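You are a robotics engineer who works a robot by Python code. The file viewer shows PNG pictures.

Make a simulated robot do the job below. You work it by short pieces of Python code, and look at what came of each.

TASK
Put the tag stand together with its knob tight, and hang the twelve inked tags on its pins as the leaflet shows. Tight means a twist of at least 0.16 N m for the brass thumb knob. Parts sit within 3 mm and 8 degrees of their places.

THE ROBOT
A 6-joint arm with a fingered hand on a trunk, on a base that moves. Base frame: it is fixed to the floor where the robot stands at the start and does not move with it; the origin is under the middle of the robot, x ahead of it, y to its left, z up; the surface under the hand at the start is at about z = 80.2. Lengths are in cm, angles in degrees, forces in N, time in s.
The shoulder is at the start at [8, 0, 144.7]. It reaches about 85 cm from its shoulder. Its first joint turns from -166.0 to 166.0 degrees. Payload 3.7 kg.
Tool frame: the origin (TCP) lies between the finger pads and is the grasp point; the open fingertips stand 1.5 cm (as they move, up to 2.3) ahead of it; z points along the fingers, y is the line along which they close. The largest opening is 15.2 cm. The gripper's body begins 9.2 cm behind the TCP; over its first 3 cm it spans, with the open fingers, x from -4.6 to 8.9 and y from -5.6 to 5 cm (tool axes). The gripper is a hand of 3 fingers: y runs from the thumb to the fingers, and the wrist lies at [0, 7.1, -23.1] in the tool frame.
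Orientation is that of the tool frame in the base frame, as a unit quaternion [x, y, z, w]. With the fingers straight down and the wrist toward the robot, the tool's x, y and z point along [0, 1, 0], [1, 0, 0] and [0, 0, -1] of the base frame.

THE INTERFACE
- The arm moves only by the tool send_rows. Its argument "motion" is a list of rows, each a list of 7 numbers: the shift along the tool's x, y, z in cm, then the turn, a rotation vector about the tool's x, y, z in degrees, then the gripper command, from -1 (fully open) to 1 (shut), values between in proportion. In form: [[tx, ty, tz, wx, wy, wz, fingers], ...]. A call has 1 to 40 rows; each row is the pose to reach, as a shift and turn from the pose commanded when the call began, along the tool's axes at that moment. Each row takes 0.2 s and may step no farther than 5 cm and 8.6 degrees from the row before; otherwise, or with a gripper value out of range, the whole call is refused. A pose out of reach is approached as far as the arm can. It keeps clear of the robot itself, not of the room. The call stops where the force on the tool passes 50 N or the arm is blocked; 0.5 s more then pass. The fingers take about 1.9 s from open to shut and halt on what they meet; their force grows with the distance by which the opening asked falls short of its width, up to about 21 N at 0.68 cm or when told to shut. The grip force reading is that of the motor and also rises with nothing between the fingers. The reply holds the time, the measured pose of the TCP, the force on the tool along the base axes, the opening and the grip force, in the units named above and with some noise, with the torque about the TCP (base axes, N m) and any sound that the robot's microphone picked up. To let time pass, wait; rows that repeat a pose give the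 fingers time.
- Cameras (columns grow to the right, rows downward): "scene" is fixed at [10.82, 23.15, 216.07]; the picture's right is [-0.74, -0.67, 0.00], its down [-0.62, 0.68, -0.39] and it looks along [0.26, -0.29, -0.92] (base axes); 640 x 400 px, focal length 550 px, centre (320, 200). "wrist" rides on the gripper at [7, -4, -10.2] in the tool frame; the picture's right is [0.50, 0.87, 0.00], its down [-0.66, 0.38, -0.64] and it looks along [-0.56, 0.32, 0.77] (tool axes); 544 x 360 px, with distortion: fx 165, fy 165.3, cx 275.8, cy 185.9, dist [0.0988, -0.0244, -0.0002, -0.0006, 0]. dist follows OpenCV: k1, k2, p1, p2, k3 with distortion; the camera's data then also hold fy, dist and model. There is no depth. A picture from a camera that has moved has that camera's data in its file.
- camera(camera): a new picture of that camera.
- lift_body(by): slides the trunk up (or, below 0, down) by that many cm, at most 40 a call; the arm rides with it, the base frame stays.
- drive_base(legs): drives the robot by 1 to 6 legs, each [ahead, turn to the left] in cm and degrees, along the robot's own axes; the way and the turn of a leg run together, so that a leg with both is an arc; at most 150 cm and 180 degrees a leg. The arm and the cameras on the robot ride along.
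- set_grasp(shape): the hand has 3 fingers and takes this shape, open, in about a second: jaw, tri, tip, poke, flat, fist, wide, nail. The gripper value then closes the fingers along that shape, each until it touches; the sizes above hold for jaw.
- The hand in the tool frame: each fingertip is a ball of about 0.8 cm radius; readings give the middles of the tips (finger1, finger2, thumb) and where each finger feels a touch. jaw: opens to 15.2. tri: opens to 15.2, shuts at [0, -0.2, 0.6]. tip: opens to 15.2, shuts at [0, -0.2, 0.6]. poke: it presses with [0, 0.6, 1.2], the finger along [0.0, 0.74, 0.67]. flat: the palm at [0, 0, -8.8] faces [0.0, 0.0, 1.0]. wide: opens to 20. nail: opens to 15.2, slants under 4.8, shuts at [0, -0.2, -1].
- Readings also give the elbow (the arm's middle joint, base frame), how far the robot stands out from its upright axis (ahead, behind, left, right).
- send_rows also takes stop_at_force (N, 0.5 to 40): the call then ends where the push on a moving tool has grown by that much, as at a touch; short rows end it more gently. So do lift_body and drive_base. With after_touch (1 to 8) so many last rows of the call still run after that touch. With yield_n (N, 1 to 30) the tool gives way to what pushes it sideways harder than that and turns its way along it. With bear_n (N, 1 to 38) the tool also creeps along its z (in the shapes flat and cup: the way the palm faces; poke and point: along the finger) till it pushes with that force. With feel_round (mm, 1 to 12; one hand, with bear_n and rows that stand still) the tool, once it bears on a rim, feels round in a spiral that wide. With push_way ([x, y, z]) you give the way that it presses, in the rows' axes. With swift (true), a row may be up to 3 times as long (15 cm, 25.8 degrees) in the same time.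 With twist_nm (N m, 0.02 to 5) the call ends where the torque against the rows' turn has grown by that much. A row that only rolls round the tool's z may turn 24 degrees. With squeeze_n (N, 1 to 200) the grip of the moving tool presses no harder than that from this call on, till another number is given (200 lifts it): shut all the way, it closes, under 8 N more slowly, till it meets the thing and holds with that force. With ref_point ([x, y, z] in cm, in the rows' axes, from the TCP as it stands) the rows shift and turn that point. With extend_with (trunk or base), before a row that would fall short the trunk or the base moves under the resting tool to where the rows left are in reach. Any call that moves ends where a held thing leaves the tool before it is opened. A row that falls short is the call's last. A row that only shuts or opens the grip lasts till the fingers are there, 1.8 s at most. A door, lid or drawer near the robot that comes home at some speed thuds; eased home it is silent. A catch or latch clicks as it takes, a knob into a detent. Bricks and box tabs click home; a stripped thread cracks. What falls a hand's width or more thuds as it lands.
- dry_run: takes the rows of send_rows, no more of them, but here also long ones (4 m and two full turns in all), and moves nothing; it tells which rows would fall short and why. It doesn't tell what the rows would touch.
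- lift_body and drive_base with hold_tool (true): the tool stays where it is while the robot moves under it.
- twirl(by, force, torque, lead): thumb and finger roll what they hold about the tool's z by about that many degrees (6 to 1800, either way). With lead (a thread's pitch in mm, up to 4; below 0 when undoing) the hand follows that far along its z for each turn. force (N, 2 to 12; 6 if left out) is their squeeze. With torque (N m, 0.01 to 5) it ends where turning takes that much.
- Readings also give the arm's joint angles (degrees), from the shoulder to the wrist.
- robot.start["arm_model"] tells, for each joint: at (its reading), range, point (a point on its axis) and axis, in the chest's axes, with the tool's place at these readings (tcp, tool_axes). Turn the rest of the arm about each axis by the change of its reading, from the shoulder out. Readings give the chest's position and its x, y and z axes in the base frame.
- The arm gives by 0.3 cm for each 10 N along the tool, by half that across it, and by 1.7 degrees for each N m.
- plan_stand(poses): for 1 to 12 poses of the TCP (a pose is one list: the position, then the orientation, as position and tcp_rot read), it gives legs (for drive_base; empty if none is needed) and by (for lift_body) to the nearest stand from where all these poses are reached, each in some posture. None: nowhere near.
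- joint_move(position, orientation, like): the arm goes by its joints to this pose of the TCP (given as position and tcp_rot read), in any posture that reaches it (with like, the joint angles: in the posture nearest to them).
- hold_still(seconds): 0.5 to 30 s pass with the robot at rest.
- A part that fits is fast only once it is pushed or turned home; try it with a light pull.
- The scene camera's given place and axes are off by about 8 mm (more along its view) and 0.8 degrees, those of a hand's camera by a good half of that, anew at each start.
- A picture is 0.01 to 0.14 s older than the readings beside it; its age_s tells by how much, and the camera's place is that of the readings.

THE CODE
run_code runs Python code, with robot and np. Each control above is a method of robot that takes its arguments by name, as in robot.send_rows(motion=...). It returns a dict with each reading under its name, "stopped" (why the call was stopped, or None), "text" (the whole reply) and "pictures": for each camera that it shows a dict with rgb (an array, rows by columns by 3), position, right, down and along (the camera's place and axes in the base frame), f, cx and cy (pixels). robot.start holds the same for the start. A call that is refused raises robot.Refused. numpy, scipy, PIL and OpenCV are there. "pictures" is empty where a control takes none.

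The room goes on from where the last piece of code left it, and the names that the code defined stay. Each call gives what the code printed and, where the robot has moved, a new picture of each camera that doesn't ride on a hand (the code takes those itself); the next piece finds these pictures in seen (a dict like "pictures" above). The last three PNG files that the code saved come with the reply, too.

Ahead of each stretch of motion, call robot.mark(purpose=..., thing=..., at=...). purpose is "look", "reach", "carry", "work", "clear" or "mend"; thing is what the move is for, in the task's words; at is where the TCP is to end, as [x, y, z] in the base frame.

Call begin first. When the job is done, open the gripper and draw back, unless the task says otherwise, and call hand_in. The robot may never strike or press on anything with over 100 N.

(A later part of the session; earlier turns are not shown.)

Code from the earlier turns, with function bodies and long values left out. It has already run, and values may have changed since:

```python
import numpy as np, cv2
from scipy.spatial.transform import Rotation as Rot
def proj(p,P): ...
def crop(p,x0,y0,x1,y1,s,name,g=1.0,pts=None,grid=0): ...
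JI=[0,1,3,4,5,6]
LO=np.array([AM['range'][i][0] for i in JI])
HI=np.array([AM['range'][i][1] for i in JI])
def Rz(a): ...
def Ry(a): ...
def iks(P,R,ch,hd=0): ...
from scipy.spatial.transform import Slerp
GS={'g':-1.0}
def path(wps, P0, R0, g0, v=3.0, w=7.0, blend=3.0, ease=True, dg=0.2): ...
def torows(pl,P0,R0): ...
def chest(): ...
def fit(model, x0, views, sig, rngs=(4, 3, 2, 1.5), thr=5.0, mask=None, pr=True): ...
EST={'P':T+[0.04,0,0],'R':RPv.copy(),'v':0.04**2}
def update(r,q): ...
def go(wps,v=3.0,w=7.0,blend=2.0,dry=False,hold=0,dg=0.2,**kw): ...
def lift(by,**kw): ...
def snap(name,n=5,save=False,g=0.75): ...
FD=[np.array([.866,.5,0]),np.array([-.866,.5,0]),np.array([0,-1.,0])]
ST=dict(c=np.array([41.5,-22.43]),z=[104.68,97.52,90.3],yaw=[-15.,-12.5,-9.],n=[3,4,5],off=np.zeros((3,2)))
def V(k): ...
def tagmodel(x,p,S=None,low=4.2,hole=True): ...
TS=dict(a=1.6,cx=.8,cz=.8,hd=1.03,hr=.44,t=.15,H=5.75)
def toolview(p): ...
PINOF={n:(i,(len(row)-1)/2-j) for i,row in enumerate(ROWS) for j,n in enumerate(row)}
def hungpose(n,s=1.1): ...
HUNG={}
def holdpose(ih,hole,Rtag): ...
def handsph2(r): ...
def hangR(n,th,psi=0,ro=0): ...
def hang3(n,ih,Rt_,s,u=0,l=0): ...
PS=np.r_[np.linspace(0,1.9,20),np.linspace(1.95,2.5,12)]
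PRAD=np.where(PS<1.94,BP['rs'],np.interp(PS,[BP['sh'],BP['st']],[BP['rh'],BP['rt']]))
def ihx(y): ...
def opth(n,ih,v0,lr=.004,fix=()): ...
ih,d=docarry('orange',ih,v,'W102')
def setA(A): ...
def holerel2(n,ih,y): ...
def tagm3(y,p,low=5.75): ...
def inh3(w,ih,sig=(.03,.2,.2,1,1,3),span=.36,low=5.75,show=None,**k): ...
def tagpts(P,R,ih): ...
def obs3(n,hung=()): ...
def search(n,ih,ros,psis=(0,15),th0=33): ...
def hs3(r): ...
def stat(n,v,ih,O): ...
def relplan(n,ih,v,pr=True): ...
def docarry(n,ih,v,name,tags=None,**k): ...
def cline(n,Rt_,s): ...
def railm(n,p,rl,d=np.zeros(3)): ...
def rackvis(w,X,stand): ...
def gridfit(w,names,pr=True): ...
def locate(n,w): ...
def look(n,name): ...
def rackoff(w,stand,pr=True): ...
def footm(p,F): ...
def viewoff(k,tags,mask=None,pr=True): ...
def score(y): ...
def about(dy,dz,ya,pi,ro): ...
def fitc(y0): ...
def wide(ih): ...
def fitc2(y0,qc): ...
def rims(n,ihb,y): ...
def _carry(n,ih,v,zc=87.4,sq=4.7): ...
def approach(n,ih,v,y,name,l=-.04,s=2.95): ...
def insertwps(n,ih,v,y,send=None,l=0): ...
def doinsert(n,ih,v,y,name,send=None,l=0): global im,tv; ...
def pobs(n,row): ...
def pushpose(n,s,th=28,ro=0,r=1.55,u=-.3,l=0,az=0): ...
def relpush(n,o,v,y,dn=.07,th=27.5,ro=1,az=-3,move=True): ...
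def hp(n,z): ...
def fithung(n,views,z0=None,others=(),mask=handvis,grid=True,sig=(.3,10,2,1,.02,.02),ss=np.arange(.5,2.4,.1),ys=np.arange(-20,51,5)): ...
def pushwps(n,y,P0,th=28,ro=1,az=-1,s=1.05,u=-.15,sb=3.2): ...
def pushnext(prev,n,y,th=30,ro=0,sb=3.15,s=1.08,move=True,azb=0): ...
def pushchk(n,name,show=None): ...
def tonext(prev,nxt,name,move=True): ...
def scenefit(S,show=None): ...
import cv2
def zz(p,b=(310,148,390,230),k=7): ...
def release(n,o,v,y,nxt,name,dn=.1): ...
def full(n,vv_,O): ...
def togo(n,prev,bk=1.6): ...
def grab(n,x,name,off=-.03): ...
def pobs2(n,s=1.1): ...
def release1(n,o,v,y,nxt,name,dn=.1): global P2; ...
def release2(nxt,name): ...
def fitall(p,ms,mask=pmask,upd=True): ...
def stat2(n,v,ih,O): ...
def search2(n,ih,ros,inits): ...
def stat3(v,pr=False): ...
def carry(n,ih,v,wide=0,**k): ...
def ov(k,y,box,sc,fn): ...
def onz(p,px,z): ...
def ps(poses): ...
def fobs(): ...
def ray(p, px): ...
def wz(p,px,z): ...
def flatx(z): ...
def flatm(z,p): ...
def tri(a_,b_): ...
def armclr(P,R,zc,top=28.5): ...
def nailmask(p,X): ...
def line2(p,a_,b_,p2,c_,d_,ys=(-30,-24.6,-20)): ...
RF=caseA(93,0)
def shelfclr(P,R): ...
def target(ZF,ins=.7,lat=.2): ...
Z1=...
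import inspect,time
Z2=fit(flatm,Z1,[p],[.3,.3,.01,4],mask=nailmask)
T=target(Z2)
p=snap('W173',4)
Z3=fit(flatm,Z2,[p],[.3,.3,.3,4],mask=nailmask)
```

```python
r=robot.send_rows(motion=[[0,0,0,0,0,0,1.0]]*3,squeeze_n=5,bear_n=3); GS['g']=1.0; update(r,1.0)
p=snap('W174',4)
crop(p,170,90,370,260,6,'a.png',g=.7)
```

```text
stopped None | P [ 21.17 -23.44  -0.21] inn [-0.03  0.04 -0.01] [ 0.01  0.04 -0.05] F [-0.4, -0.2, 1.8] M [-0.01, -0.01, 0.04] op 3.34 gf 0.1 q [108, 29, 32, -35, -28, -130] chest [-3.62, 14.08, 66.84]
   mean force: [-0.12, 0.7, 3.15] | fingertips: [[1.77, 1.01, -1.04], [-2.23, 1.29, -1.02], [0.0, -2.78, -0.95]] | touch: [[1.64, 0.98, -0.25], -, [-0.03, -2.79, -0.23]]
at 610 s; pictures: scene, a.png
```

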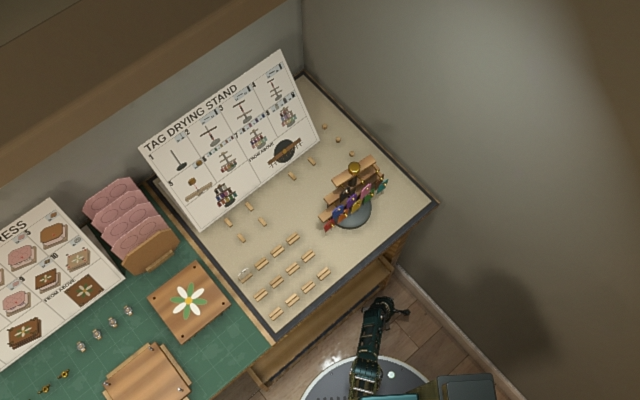

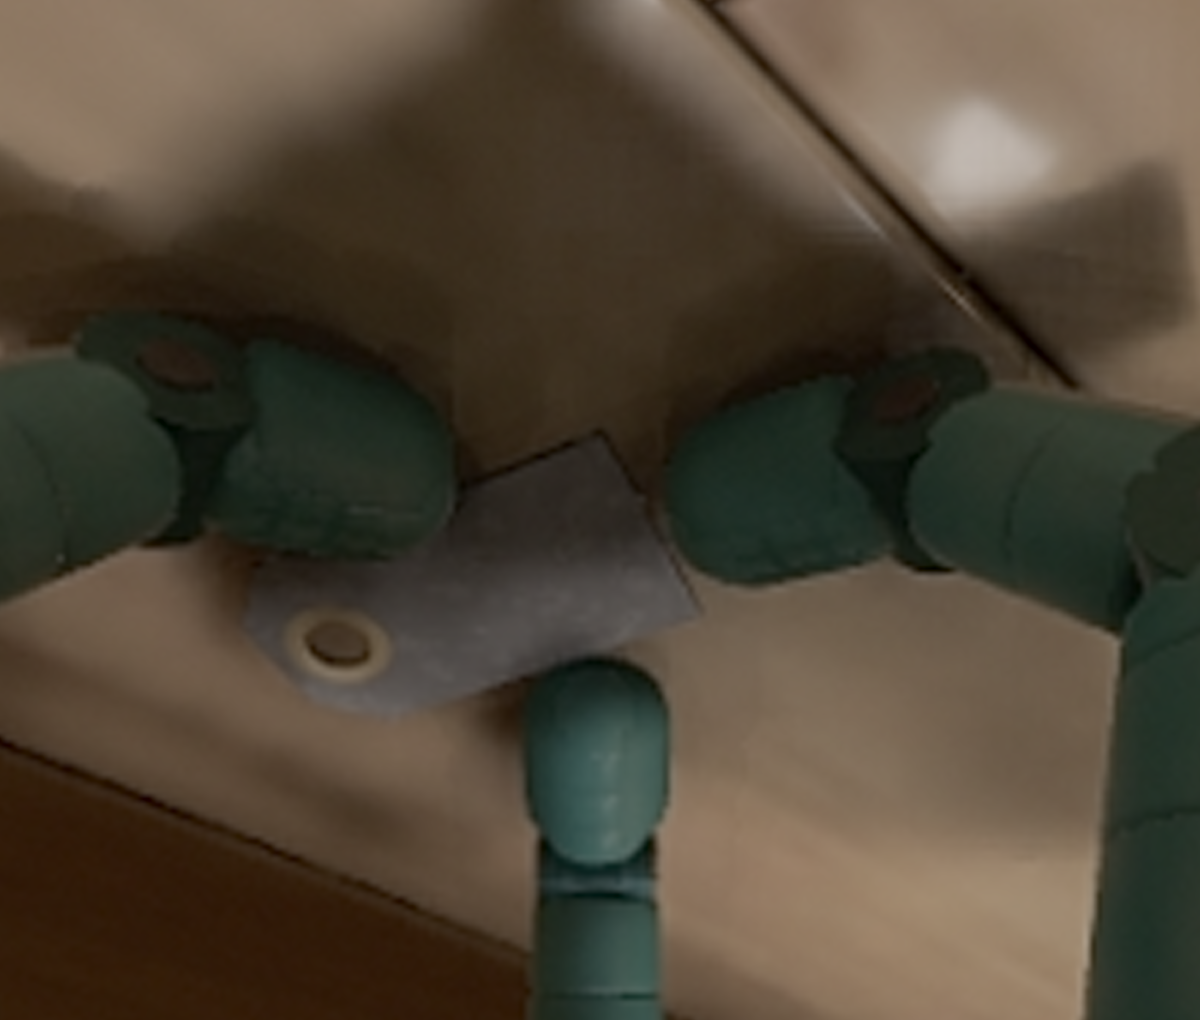

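```python
r=robot.camera(camera='wrist'); print(r.get('text'))
p=snap('W175',4)
crop(p,170,90,370,260,6,'a.png',g=.7)
```

```text
taken
at 610 s; pictures: a.png
```

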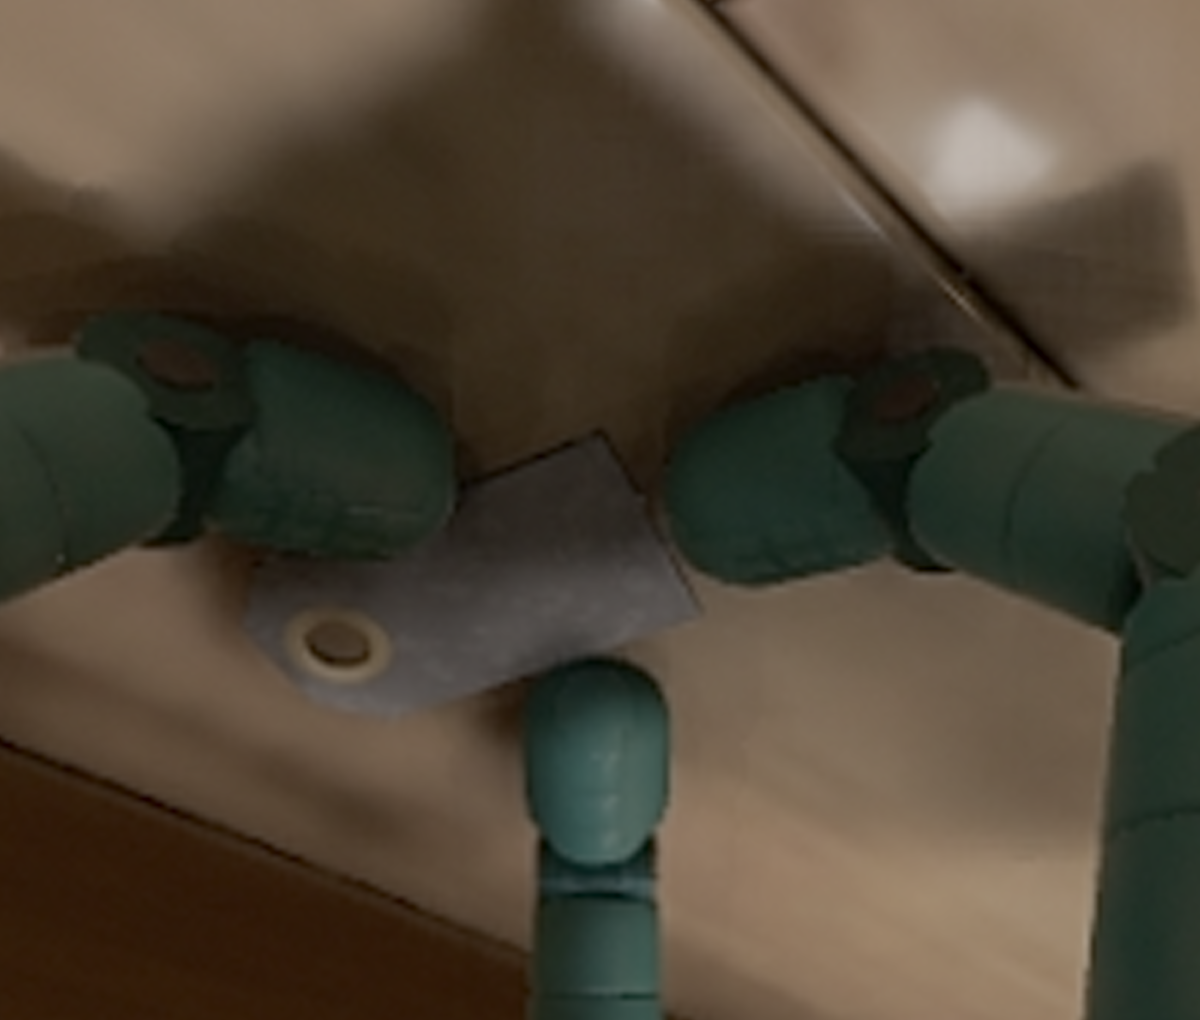

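```python
r=robot.send_rows(motion=[[0,0,0,0,0,0,1.0]]*6,squeeze_n=5,bear_n=3); GS['g']=1.0; update(r,1.0)
p=snap('W176',4)
crop(p,170,90,370,260,6,'a.png',g=.7)
```

```text
stopped None | P [ 21.1  -23.49  -0.13] inn [-0.07 -0.05  0.08] [-0.17 -0.08 -0.06] F [-0.4, -0.2, 2.7] M [-0.01, -0.02, 0.0] op 2.31 gf 5.4 q [107, 29, 32, -35, -28, -129] chest [-3.62, 14.09, 66.84]
   mean force: [-0.67, 0.28, 2.87] | fingertips: [[0.28, 0.2, -1.36], [-2.46, 1.34, -0.99], [0.01, -2.5, -1.02]] | touch: [-, [-2.22, 0.67, -0.19], [-0.4, -2.01, -0.23]]
at 611 s; pictures: scene, a.png
```

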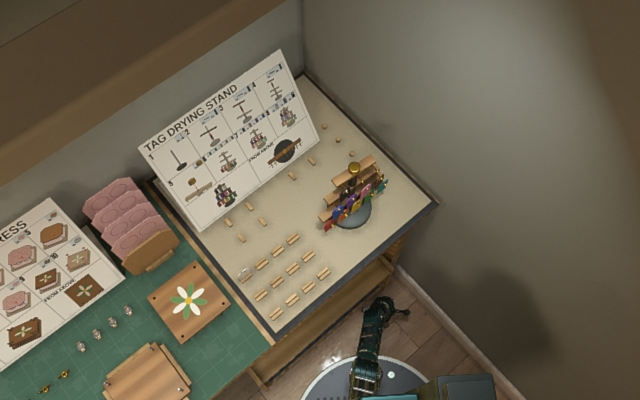

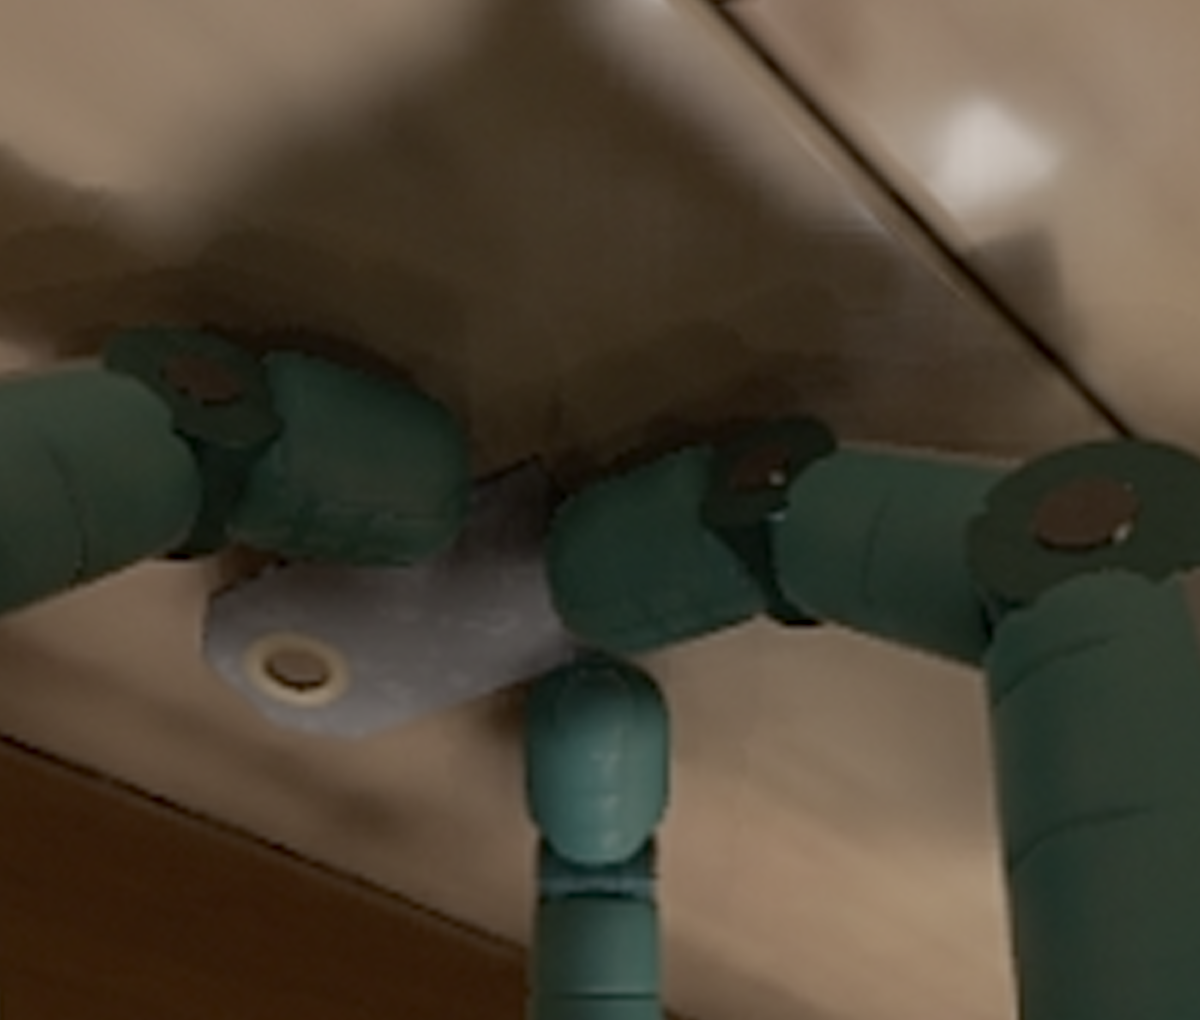

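```python
P0=EST['P'].copy()
for dx,dz in[(-.1,.4),(-.4,1.),(-.9,1.6),(-1.6,2.3)]: print(shelfclr(P0+[dx,0,dz],RF))
r=go([(P0+[-.15,0,.6],RF,None),(P0+[-1.6,0,2.3],RF,None)],v=.7,blend=1)
p=snap('W177',4)
crop(p,170,90,370,260,6,'a.png',g=.7)
```

```text
{'board': 0.29, 'tray': 3.67, 'top': 4.48, 'panel': 4.15}
{'board': 0.3, 'tray': 3.68, 'top': 4.44, 'panel': 4.43}
{'board': 0.66, 'tray': 3.91, 'top': 4.64, 'panel': 4.9}
{'board': 1.35, 'tray': 4.42, 'top': 5.06, 'panel': 5.57}
stopped None | P [ 19.53 -23.45   2.1 ] inn [ 0.05  0.07 -0.13] [0.09 0.1  0.11] F [0.0, 0.6, 0.3] M [0.02, -0.02, -0.02] op 2.27 gf 5.3 q [110, 23, 49, -24, -36, -143] chest [-3.61, 14.07, 66.84]
   fingertips: [[0.28, 0.2, -1.36], [-2.46, 1.34, -0.99], [0.04, -2.51, -0.92]] | touch: [-, [-2.16, 0.72, -0.16], [-0.53, -1.95, -0.22]]
at 613 s; pictures: scene, a.png
```

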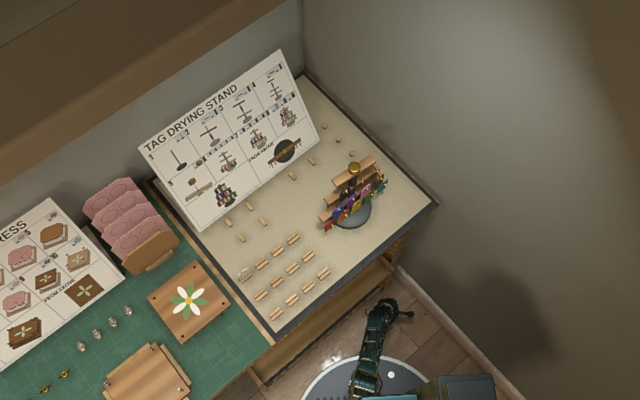

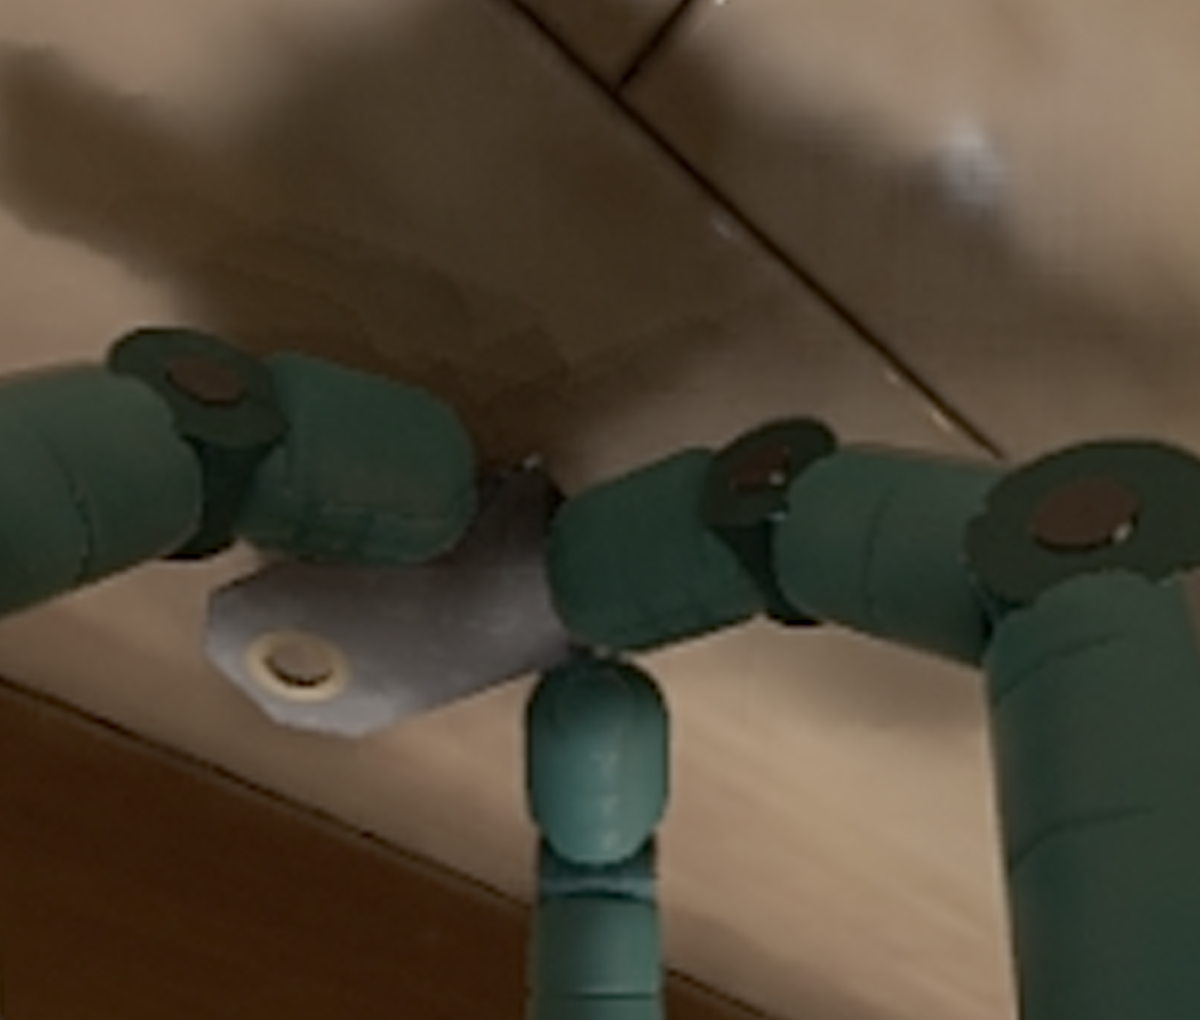

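```python
print(TS,PS,PRAD,PINOF)
def nih(y): # hole centre xyz in tool, azimuth of tag-up, pitch about lateral, roll about up
    u=np.array([np.cos(np.radians(y[3])),np.sin(np.radians(y[3])),0]); n=np.array([0,0,1.]); Q=np.c_[n,np.cross(u,n),u]@Ry(y[4])@Rz(y[5])
    return np.array(y[:3])+Q[:,2]*1.03,Q
def nmodel(y,p):
    c,Q=nih(y); x=np.r_[c,Rot.from_matrix(Q).as_euler('ZYX',degrees=True)]
    return tagmodel(x,p,low=5.75)
def nmask2(p,X):
    q=proj(p,X); a=(q-[170,90])*6
    m=np.zeros((1020,1200),np.uint8)
    for poly in([(0,330),(290,330),(460,400),(495,490),(470,560),(410,585),(250,560),(0,640)],[(530,560),(555,480),(700,430),(1200,400),(1200,800),(720,650),(610,670),(550,635)],[(510,720),(540,660),(600,640),(670,670),(690,1020),(510,1020)]): cv2.fillPoly(m,[np.array(poly,np.int32)],1)
    i=np.clip(a.astype(int),0,[1199,1019]); return m[i[:,1],i[:,0]]==0
tv=toolview(V('W177'))
Y0=np.array([-4.1,-2.6,-.25,-146,0,0.])
for k in('W176','W177'):
    tv=toolview(V(k)); Y1=fit(nmodel,Y0,[tv],[.5,.5,.05,6,2,1],rngs=(6,4,3,2,1.5),mask=nmask2)
    c_,Q=nih(Y1); print([np.round((np.array(t)-c_)@Q,2) for t in ([-2.16,.72,-.16],[-.53,-1.95,-.22],[.28,.2,-1.36])])
crop(tv,170,90,370,260,6,'a.png',g=.7,pts=nmodel(Y1,tv)[0])
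```

```text
{'a': 1.6, 'cx': 0.8, 'cz': 0.8, 'hd': 1.03, 'hr': 0.44, 't': 0.15, 'H': 5.75} [0.   0.1  0.2  0.3  0.4  0.5  0.6  0.7  0.8  0.9  1.   1.1  1.2  1.3  1.4  1.5  1.6  1.7  1.8  1.9  1.95 2.   2.05 2.1  2.15 2.2  2.25 2.3  2.35 2.4  2.45 2.5 ] [0.16051125 0.16051125 0.16051125 0.16051125 0.16051125 0.16051125 0.16051125 0.16051125 0.16051125 0.16051125 0.16051125 0.16051125 0.16051125 0.16051125 0.16051125
 0.16051125 0.16051125 0.16051125 0.16051125 0.16051125 0.25659072 0.23969879 0.22280686 0.20591493 0.189023   0.17213107 0.15523914 0.13834721 0.12145528 0.10456335
 0.08767142 0.07077949] {'black': (0, 1.0), 'grey': (0, 0.0), 'white': (0, -1.0), 'blue': (1, 1.5), 'purple': (1, 0.5), 'pink': (1, -0.5), 'brown': (1, -1.5), 'red': (2, 2.0), 'orange': (2, 1.0), 'yellow': (2, 0.0), 'green': (2, -1.0), 'teal': (2, -2.0)}
code340:17: UserWarning: Gimbal lock detected. Setting third angle to zero since it is not possible to uniquely determine all angles.
  tv=toolview(V(k)); Y1=fit(nmodel,Y0,[tv],[.5,.5,.05,6,2,1],rngs=(6,4,3,2,1.5),mask=nmask2)
code18:30: UserWarning: Gimbal lock detected. Setting third angle to zero since it is not possible to uniquely determine all angles.
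  s=least_squares(lambda y:np.r_[np.sign(f(y))*np.sqrt(np.log1p(f(y)**2)),(y-x0)/sig],x,x_scale=sig); x=s.x
fit [  -4.071   -2.506   -0.256 -146.729    0.592   -0.066] n [48] med 0.09 inl 0.96
[array([ 0.13,  1.65, -4.4 ]), array([ 0.07, -1.48, -4.3 ]), array([-1.05, -0.13, -6.16])]
fit [  -4.003   -2.5     -0.238 -146.23     0.263    0.06 ] n [47] med 0.14 inl 0.85
[array([ 0.09,  1.65, -4.35]), array([ 0.03, -1.47, -4.22]), array([-1.1 , -0.13, -6.1 ])]
at 613 s; pictures: a.png
```

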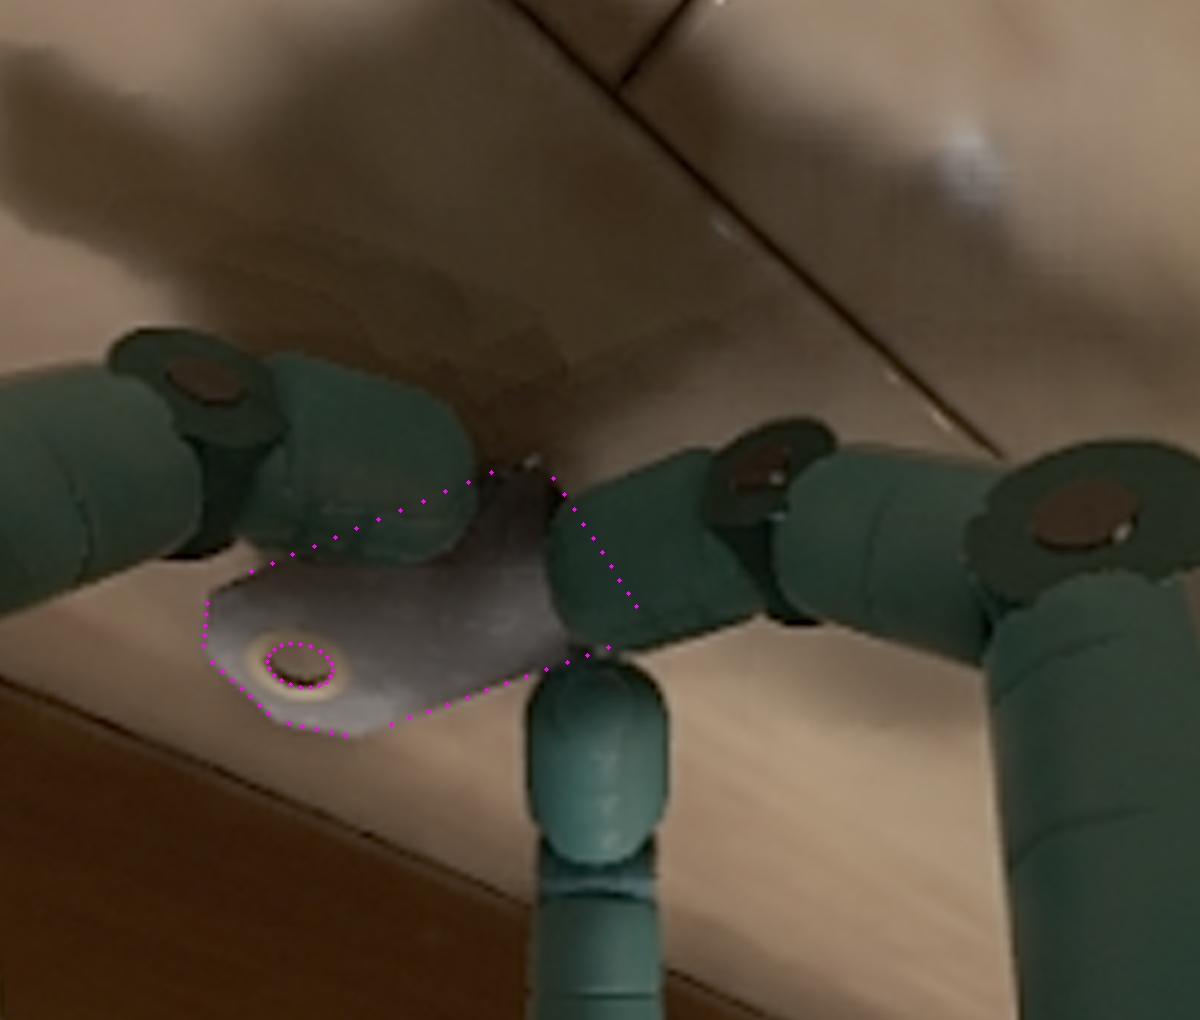

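```python
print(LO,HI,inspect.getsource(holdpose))
IHG=nih(Y1); c,h=chest()
for ro in(0,):
  for ps in(0,-10,10):
    Ph,Rh=hang3('grey',IHG,hangR('grey',0,ps,ro),1.2); print(ps,np.round(Ph,2),np.round(Rh[:,2],2))
    for zc in(106.8,112,116,120,124,136):
        print('  ',zc,[np.round(q[JI]).astype(int).tolist() for q in iks(Ph,Rh,np.r_[c[:2],zc],h)],[np.round(q[JI]).astype(int).tolist() for q in iks(Ph-Rh[:,2]*7,Rh,np.r_[c[:2],zc],h)])
print(HUNG['black'],hungpose('black',1.7),ST)
```

```text
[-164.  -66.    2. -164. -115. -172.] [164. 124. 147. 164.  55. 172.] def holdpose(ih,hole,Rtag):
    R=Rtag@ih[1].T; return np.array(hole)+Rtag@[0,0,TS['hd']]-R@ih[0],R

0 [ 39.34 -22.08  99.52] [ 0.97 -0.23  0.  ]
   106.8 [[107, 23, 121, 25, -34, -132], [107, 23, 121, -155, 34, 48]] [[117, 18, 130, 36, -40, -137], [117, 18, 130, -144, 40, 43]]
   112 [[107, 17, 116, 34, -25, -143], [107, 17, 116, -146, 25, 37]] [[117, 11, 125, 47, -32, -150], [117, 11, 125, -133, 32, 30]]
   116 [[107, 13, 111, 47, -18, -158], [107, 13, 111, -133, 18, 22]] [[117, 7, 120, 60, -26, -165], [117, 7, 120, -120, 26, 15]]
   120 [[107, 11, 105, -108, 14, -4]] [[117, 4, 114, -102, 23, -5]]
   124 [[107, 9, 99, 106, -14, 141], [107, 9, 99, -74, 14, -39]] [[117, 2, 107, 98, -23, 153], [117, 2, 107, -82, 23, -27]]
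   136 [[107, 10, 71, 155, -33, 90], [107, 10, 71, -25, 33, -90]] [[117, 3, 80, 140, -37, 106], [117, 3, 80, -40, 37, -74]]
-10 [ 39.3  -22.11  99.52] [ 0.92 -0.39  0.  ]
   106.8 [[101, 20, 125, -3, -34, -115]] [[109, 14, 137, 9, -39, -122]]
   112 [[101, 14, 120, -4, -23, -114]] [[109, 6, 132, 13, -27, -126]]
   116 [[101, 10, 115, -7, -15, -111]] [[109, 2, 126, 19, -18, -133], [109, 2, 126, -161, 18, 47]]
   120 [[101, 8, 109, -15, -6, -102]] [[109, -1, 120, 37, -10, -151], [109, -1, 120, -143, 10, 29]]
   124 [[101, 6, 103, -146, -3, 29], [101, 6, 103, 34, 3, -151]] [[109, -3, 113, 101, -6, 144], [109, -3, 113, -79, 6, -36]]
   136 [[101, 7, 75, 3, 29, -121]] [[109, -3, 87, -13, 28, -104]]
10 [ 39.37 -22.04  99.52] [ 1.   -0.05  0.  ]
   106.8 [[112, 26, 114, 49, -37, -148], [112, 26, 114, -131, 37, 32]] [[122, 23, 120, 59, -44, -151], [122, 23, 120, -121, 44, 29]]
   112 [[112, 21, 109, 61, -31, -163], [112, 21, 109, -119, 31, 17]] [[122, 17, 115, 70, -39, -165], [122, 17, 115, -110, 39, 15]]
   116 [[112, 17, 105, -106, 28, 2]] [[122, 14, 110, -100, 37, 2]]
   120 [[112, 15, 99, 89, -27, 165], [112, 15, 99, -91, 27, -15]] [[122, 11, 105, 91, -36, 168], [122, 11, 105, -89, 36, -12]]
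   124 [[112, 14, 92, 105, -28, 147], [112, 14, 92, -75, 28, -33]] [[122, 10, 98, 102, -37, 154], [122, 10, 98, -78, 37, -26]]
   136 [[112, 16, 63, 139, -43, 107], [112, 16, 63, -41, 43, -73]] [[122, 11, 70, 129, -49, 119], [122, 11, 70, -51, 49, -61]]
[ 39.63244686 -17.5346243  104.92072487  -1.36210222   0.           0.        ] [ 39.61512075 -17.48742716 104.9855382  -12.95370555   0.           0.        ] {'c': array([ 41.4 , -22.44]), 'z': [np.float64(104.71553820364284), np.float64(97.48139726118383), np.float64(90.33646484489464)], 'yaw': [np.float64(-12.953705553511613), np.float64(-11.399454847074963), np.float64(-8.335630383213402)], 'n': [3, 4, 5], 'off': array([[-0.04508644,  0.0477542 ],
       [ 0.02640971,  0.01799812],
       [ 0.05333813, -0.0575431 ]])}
at 613 s; pictures: none, as the robot has not moved
```

```python
def nailsph(rs):
    pts=[]
    for i,(d,r_) in enumerate(zip(FD,rs)):
        z=-.97-max(0,2.2-r_)*.2; ch=np.array([d*r_+[0,0,z],d*(r_+2.17)+[0,0,z-.72],d*(6.8-(3.1-r_)*.75)+[0,0,-4.93],d*3.96+[0,0,-9.5]])
        for j,(ra,rb) in enumerate(((.82,1.1),(1.1,1.25),(1.25,1.3))): pts+=[np.r_[x,rr,i] for x,rr in zip(np.linspace(ch[j],ch[j+1],7),np.linspace(ra,rb,7))]
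    H=handsph2(3); return np.vstack([pts,H[H[:,4]>=3]])
HN=nailsph([.35,2.8,2.5]); TG=np.array([[*(IHG[0]+IHG[1]@[0,a,b]),.1,5] for a in(-1.6,0,1.6) for b in(0,-3,-5.75)]); HNT=np.vstack([HN,TG])
def nclr(P,R,O,H=None):
    H=HNT if H is None else H; X=H[:,:3]@R.T+P; o={}
    for k,f in O.items():
        d=f(X)-H[:,3]; j=d.argmin(); o[k]=(round(float(d[j]),2),int(H[j,4]))
    return sorted(o.items(),key=lambda t:t[1][0])
Ph,Rh=hang3('grey',IHG,hangR('grey',0,0,0),1.2); sl=Slerp([0,1],Rot.from_matrix([RF,Rh])); Sl=lambda t:sl(t).as_matrix()
print(np.degrees(Rot.from_matrix(RF.T@Rh).magnitude()))
w1=[(np.array([17.5,-23.5,5.5]),RF,None),(np.array([15.5,-24,22.]),Sl(.15),None)]
pl1=path(w1,EST['P'],EST['R'],1,v=[1.6,3],w=5,blend=3)
O=fobs()
for P,R,g in pl1: print(np.round(P,1),armclr(P,R,66.84,25.3),nclr(P,R,O)[:2])
for dz in range(0,41,8): print(dz,nclr(w1[-1][0]+[0,0,dz],w1[-1][1],O)[:2])
Pp,Rp=hang3('grey',IHG,hangR('grey',0,0,0),6.0)
w2=[(np.array([17,-24,82.]),Sl(.55),None),(np.array([23,-22,96.]),Sl(.9),None),(Pp,Rp,None)]
pl2=path(w2,w1[-1][0]+[0,0,40],w1[-1][1],1,v=[3,3,2],w=6,blend=3)
for P,R,g in pl2: print(np.round(P,1),armclr(P,R,106.84,25.3),nclr(P,R,O)[:2])
for s in(3,2,1.6,1.2): print(s,nclr(*hang3('grey',IHG,hangR('grey',0,0,0),s),O,HN)[:5])
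```

```text
91.62128591479112
[ 19.4 -23.5   2.3] ([110, 22, 51, -23, -37, -144], [8.8, 5.3, 36.5], 4.9) [('shelf', (2.44, 1)), ('wall', (11.06, 2))]
[ 19.  -23.5   2.9] ([110, 21, 54, -22, -39, -146], [8.5, 5.7, 36.2], 5.0) [('shelf', (2.78, 1)), ('wall', (11.01, 2))]
[ 18.5 -23.5   3.9] ([111, 19, 59, -20, -42, -148], [8.0, 6.3, 35.8], 5.2) [('shelf', (3.33, 1)), ('wall', (10.92, 2))]
[ 17.9 -23.5   5.5] ([112, 17, 65, -17, -45, -152], [7.3, 7.2, 35.4], 5.8) [('shelf', (4.0, 1)), ('wall', (10.82, 2))]
[ 17.3 -23.6   7.6] ([113, 16, 72, -14, -49, -156], [6.7, 8.0, 34.9], 6.8) [('shelf', (4.63, 1)), ('wall', (10.73, 2))]
[ 16.9 -23.6  10.1] ([115, 14, 80, -10, -53, -159], [6.1, 8.7, 34.6], 8.2) [('shelf', (5.04, 5)), ('wall', (10.65, 2))]
[ 16.6 -23.7  12.8] ([116, 13, 87, -7, -58, -162], [5.5, 9.2, 34.4], 9.1) [('shelf', (5.38, 5)), ('wall', (10.58, 2))]
[ 16.3 -23.8  15.5] ([118, 12, 93, -4, -62, -164], [5.1, 9.5, 34.2], 8.9) [('shelf', (5.73, 5)), ('wall', (10.51, 2))]
[ 16.  -23.9  18.2] ([120, 12, 99, -1, -66, -166], [4.8, 9.5, 34.2], 8.9) [('shelf', (6.08, 5)), ('wall', (10.44, 2))]
[ 15.7 -23.9  20.2] ([121, 12, 103, 2, -69, -167], [4.6, 9.3, 34.3], 9.0) [('shelf', (6.36, 5)), ('wall', (10.39, 2))]
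[ 15.6 -24.   21.5] ([122, 13, 105, 3, -71, -167], [4.5, 9.1, 34.3], 9.0) [('shelf', (6.53, 5)), ('wall', (10.36, 2))]
[ 15.5 -24.   22. ] ([122, 13, 106, 4, -71, -168], [4.5, 9.0, 34.3], 9.0) [('shelf', (6.6, 5)), ('wall', (10.35, 2))]
0 [('shelf', (6.6, 5)), ('wall', (10.35, 2))]
8 [('shelf', (6.6, 5)), ('wall', (10.35, 2))]
16 [('shelf', (10.05, 5)), ('wall', (10.35, 2))]
24 [('wall', (10.35, 2)), ('table', (13.46, 5))]
32 [('table', (9.79, 3)), ('wall', (10.35, 2))]
40 [('table', (6.94, 1)), ('wall', (10.35, 2))]
[ 15.5 -24.   62.5] ([123, 13, 107, 5, -72, -168], [4.4, 9.0, 74.3], 49.0) [('table', (6.72, 1)), ('wall', (10.37, 2))]
[ 15.6 -24.   63.9] ([124, 13, 109, 7, -73, -168], [4.1, 9.0, 74.3], 49.0) [('table', (6.32, 1)), ('wall', (10.45, 2))]
[ 15.8 -24.   66.2] ([126, 13, 113, 12, -74, -168], [3.8, 9.0, 74.3], 49.0) [('table', (5.76, 5)), ('wall', (10.56, 2))]
[ 16. -24.  69.] ([128, 13, 116, 17, -76, -167], [3.3, 8.7, 74.4], 49.1) [('table', (4.69, 5)), ('wall', (10.71, 2))]
[ 16.2 -24.   71.9] ([131, 14, 120, 22, -77, -166], [2.8, 8.3, 74.5], 49.2) [('table', (4.75, 5)), ('wall', (10.85, 2))]
[ 16.5 -24.   74.8] ([133, 14, 122, 28, -77, -165], [2.4, 7.8, 74.7], 49.4) [('table', (4.85, 5)), ('wall', (10.99, 2))]
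[ 16.7 -24.   77.6] ([135, 15, 124, 33, -78, -163], [1.9, 7.2, 74.9], 49.6) [('table', (5.02, 5)), ('wall', (11.01, 4))]
[ 17.1 -23.9  80.4] ([137, 16, 126, 37, -77, -161], [1.5, 6.7, 75.1], 49.8) [('table', (6.26, 5)), ('wall', (11.06, 4))]
[ 17.7 -23.7  83.1] ([138, 17, 127, 41, -75, -158], [1.2, 6.4, 75.2], 49.9) [('table', (7.93, 5)), ('wall', (11.23, 4))]
[ 18.6 -23.5  85.7] ([139, 17, 128, 45, -72, -156], [1.1, 6.3, 75.3], 50.0) [('table', (8.82, 5)), ('wall', (11.5, 4))]
[ 19.7 -23.1  88.2] ([139, 17, 129, 48, -69, -153], [1.2, 6.3, 75.3], 50.0) [('table', (9.72, 5)), ('wall', (11.84, 4))]
[ 20.8 -22.7  90.8] ([138, 17, 130, 50, -65, -151], [1.3, 6.3, 75.3], 50.0) [('table', (10.49, 0)), ('wall', (12.16, 4))]
[ 21.9 -22.4  93.2] ([137, 17, 131, 51, -61, -149], [1.6, 6.3, 75.3], 50.0) [('table', (11.33, 0)), ('wall', (12.45, 4))]
[ 23.2 -22.1  95. ] ([135, 17, 131, 51, -57, -147], [2.1, 6.3, 75.3], 50.0) [('table', (12.04, 0)), ('wall', (12.75, 4))]
[ 24.8 -21.9  96.3] ([132, 17, 131, 50, -53, -145], [2.7, 6.3, 75.3], 50.0) [('table', (12.1, 0)), ('pins', (12.29, 5))]
[ 26.5 -21.7  97.1] ([129, 17, 131, 47, -50, -144], [3.5, 6.4, 75.3], 50.0) [('pins', (10.66, 5)), ('brown', (11.57, 2))]
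[ 28.4 -21.5  97.6] ([125, 17, 131, 44, -48, -142], [4.3, 6.4, 75.3], 50.0) [('pins', (8.96, 5)), ('brown', (9.99, 2))]
[ 30.2 -21.4  98.2] ([122, 18, 130, 41, -45, -140], [5.1, 6.4, 75.4], 50.1) [('pins', (7.32, 5)), ('pink', (8.35, 5))]
[ 32.  -21.2  98.7] ([118, 18, 129, 37, -42, -138], [6.0, 6.3, 75.5], 50.2) [('pins', (5.78, 5)), ('pink', (6.73, 5))]
[ 33.4 -21.1  99.1] ([116, 19, 128, 35, -40, -137], [6.6, 6.3, 75.6], 50.3) [('pins', (4.54, 5)), ('pink', (5.48, 5))]
[ 34.3 -21.   99.4] ([114, 19, 127, 33, -39, -136], [7.1, 6.3, 75.7], 50.4) [('pins', (3.81, 5)), ('pink', (4.74, 5))]
[ 34.7 -21.   99.5] ([114, 19, 127, 33, -38, -136], [7.2, 6.3, 75.7], 50.4) [('pins', (3.54, 5)), ('black', (4.44, 1))]
3 [('black', (1.5, 1)), ('pins', (1.77, 2)), ('pink', (1.77, 0)), ('purple', (2.2, 0)), ('stand', (3.35, 0))]
2 [('black', (0.53, 1)), ('pink', (0.81, 0)), ('pins', (1.2, 2)), ('purple', (1.26, 0)), ('stand', (2.35, 0))]
1.6 [('black', (0.14, 1)), ('pink', (0.43, 0)), ('purple', (0.9, 0)), ('pins', (1.05, 2)), ('stand', (1.95, 0))]
1.2 [('black', (-0.25, 1)), ('pink', (0.05, 0)), ('purple', (0.56, 0)), ('pins', (0.9, 2)), ('stand', (1.55, 0))]
at 613 s; pictures: none, as the robot has not moved
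```

```python
for a in(-8,8): print(a,armclr(np.array([15.5,-24,22.]),Sl(.15)@Rz(a),66.84,25.3))
a=max((-8,8),key=lambda a:armclr(np.array([15.5,-24,22.]),Sl(.15)@Rz(a),66.84,25.3)[0][5] if armclr(np.array([15.5,-24,22.]),Sl(.15)@Rz(a),66.84,25.3)[0][5]<0 else -999)
w1=[(np.array([17.5,-23.5,5.5]),RF,None),(np.array([15.5,-24,22.]),Sl(.15)@Rz(a),None)]
w2=[(np.array([17,-24,82.]),Sl(.55)@Rz(a/2),None),(np.array([23,-22,96.]),Sl(.9),None),(Pp,Rp,None)]
d=robot.dry_run(motion=torows(path(w1,EST['P'],EST['R'],1,v=[1.6,3],w=5,blend=3),EST['P'],EST['R'])); print(d['text'])
robot.mark(purpose='carry',thing='grey tag',at=[float(x) for x in Ph])
r=go(w1,v=[1.6,3],w=5,blend=3)
if not r['stopped'] and r['grasp_force']>3:
    r=lift(40)
    p=snap('W178',3); tv=toolview(p); Y2=fit(nmodel,Y1,[tv],[.2,.2,.05,3,2,1],rngs=(3,2,1.5),mask=nmask2); crop(tv,170,90,370,260,6,'a.png',g=.7,pts=nmodel(Y2,tv)[0])
```

```text
-8 None
8 ([121, 13, 106, -3, -73, -158], [4.8, 8.9, 34.4], 9.1)
Traceback (most recent call last):
  File "code343", line 2, in <module>
    a=max((-8,8),key=lambda a:armclr(np.array([15.5,-24,22.]),Sl(.15)@Rz(a),66.84,25.3)[0][5] if armclr(np.array([15.5,-24,22.]),Sl(.15)@Rz(a),66.84,25.3)[0][5]<0 else -999)
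  File "code343", line 2, in <lambda>
    a=max((-8,8),key=lambda a:armclr(np.array([15.5,-24,22.]),Sl(.15)@Rz(a),66.84,25.3)[0][5] if armclr(np.array([15.5,-24,22.]),Sl(.15)@Rz(a),66.84,25.3)[0][5]<0 else -999)
                                                                                                 ~~~~~~~~~~~~~~~~~~~~~~~~~~~~~~~~~~~~~~~~~~~~~~~~~~~~~~~~~^^^
TypeError: 'NoneType' object is not subscriptable
at 613 s; pictures: none, as the robot has not moved
```

```python
a=8
w1=[(np.array([17.5,-23.5,5.5]),RF,None),(np.array([15.5,-24,22.]),Sl(.15)@Rz(a),None)]
w2=[(np.array([17,-24,82.]),Sl(.55)@Rz(a/2),None),(np.array([23,-22,96.]),Sl(.9),None),(Pp,Rp,None)]
d=robot.dry_run(motion=torows(path(w1,EST['P'],EST['R'],1,v=[1.6,3],w=5,blend=3),EST['P'],EST['R'])); print(d['text'])
if 'short' not in d['text'].split('\n')[0] or 'no' in d['text'].lower()[:40]:
    robot.mark(purpose='carry',thing='grey tag',at=[float(x) for x in Ph])
    r=go(w1,v=[1.6,3],w=5,blend=3)
    if not r['stopped'] and r['grasp_force']>3:
        r=lift(40)
    p=snap('W178',3); tv=toolview(p); Y2=fit(nmodel,Y1,[tv],[.2,.2,.05,3,2,1],rngs=(3,2,1.5),mask=nmask2); crop(tv,170,90,370,260,6,'a.png',g=.7,pts=nmodel(Y2,tv)[0])
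```

```text
every row is in reach
fingertips at the last pose, as now bent (base frame): [[14.8, -23.6, 23.1], [17.6, -22.6, 23.3], [15.1, -26.4, 23.0]]
stopped None | P [ 15.58 -24.01  21.88] inn [ 0.1  -0.02 -0.16] [-0.05 -0.13 -0.16] F [0.4, -1.1, -1.0] M [0.0, -0.01, 0.0] op 2.27 gf 4.8 q [121, 13, 105, -3, -73, -158] chest [-3.61, 14.08, 66.84]
   fingertips: [[0.28, 0.2, -1.36], [-2.46, 1.34, -0.99], [0.04, -2.51, -0.92]] | touch: [-, [-2.24, 0.69, -0.2], [-0.5, -2.08, -0.23]]
stopped None | P [ 15.53 -23.98  61.83] inn [-0.06  0.04 -0.07] [0.02 0.07 0.05] F [-0.8, -0.1, 0.3] M [-0.01, 0.02, 0.01] op 2.27 gf 5.1 q [121, 13, 105, -3, -72, -158] chest [-3.69, 14.21, 107.05]
   fingertips: [[0.28, 0.2, -1.36], [-2.46, 1.34, -0.99], [0.04, -2.51, -0.92]] | touch: [-, [-2.19, 0.72, -0.11], [-0.51, -2.04, -0.23]]
fit [  -3.797   -2.502   -0.154 -146.019    4.539   -0.547] n [46] med 0.14 inl 0.89
at 621 s; pictures: scene, a.png
```

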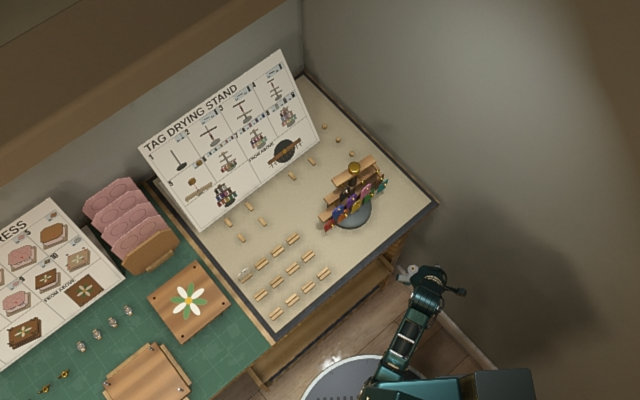

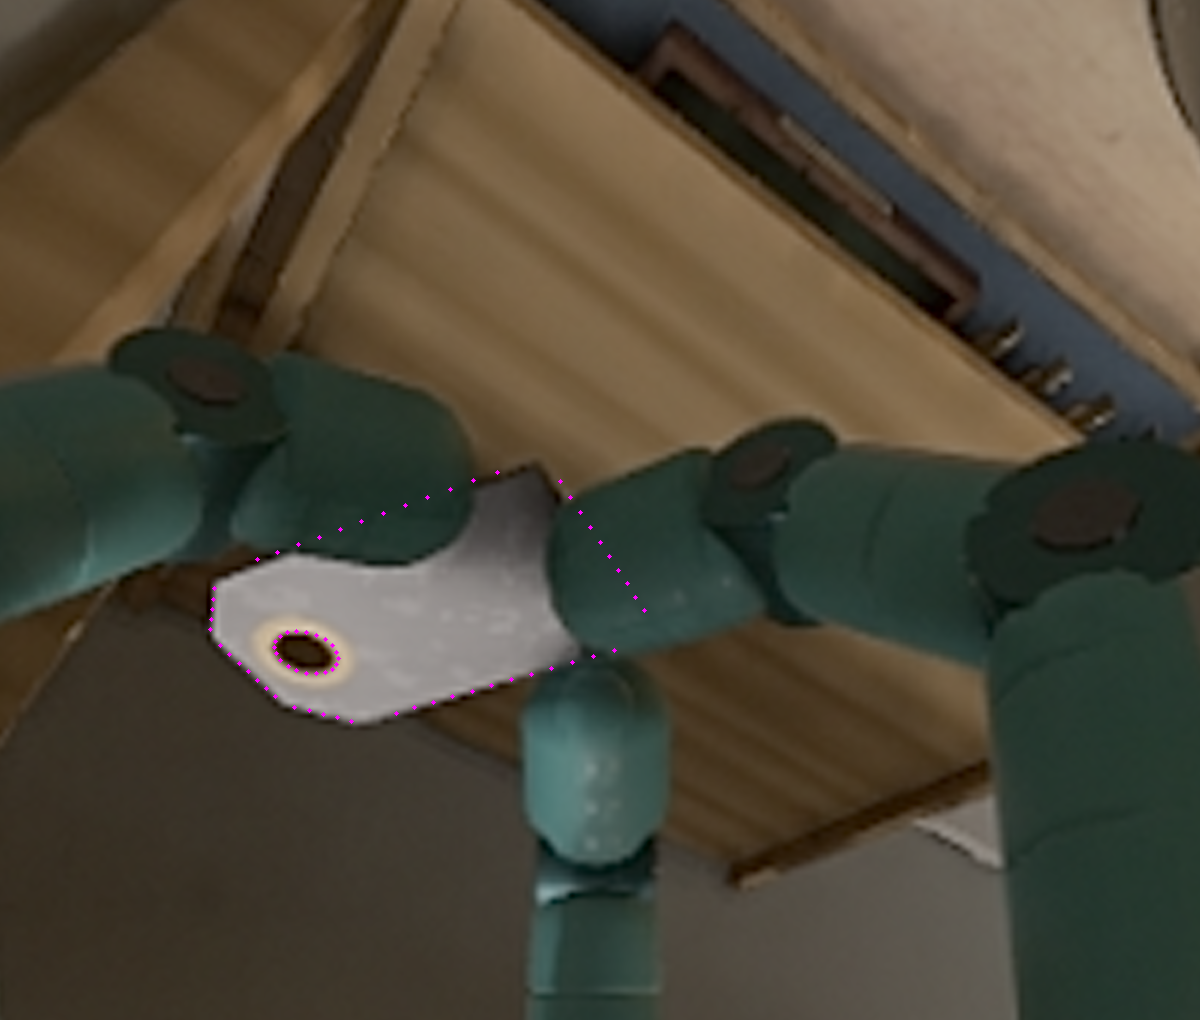

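```python
import warnings; warnings.filterwarnings('ignore')
def nih2(y): # pivot xyz (4.3 below top), azimuth, pitch, roll
    u=np.array([np.cos(np.radians(y[3])),np.sin(np.radians(y[3])),0]); n=np.array([0,0,1.]); Q=np.c_[n,np.cross(u,n),u]@Rz(y[5])@Ry(y[4])
    return np.array(y[:3])+Q[:,2]*4.3,Q
def nmodel2(y,p):
    c,Q=nih2(y); return tagmodel(np.r_[c,Rot.from_matrix(Q).as_euler('ZYX',degrees=True)],p,low=5.75)
def nfit(k,y0,show='a.png',sig=(.1,.1,.02,2,5,.7)):
    tv=toolview(V(k)); best=None
    y=fit(nmodel2,y0,[tv],sig,rngs=(3,2,1.5,1),mask=nmask2); ih=nih2(y); print(' hole',np.round(ih[0]+ih[1]@[0,0,-1.03],2))
    if show: crop(tv,170,90,370,260,6,show,g=.7,pts=nmodel2(y,tv)[0])
    return y
c_,Q=nih(Y1); YP=np.r_[c_-Q[:,2]*4.3,Y1[3:]]; YP[2]=-.23
YP1=nfit('W177',YP,None); YP2=nfit('W178',YP1+[0,0,0,0,4,0],None)
IHG=nih2(YP2); Pp,Rp=hang3('grey',IHG,hangR('grey',-3,0,0),6.0); c,h=chest(); print(np.round(Pp,2),armclr(Pp,Rp,107,25.3))
w2=[(np.array([17,-24,82.]),Sl(.55)@Rz(4),None),(np.array([23,-22,96.]),Sl(.9),None),(Pp,Rp,None)]
r=go(w2,v=[3,3,2],w=6,blend=3)
p=snap('W179',6,True); YP3=nfit('W179',YP2)
```

```text
fit [  -1.305   -0.678   -0.231 -146.181    0.17     0.099] n [46] med 0.13 inl 0.89
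 hole [-4.02 -2.5  -0.22]
fit [  -1.367   -0.704   -0.23  -146.623    5.617    0.366] n [46] med 0.08 inl 0.98
 hole [-4.09 -2.49  0.09]
[ 34.53 -20.99  99.45] ([113, 18, 126, 34, -34, -136], [6.9, 7.1, 75.5], 50.2)
stopped None | P [ 16.51 -23.93  70.67] inn [-18.44  -3.01 -29.47] [ 29.15  58.23 -12.68] F [-0.9, 0.0, 0.5] M [0.03, -0.01, -0.02] op 2.27 gf 5.6 q [128, 13, 118, 14, -77, -160] chest [-3.68, 14.21, 107.05]
   fingertips: [[0.28, 0.2, -1.36], [-2.46, 1.34, -0.99], [0.04, -2.51, -0.92]] | touch: [-, [-2.19, 0.75, -0.22], [-0.51, -2.05, -0.17]] | out of reach, approached as far as the arm can: row 5 (row 5: the arm would meet the robot's body; short by 1.9 cm and 3.0 degrees)
fit [  -1.365   -0.706   -0.227 -146.504    7.356    0.499] n [46] med 0.06 inl 1.0
 hole [-4.07 -2.49  0.19]
at 623 s; pictures: scene, W179.png, a.png
```

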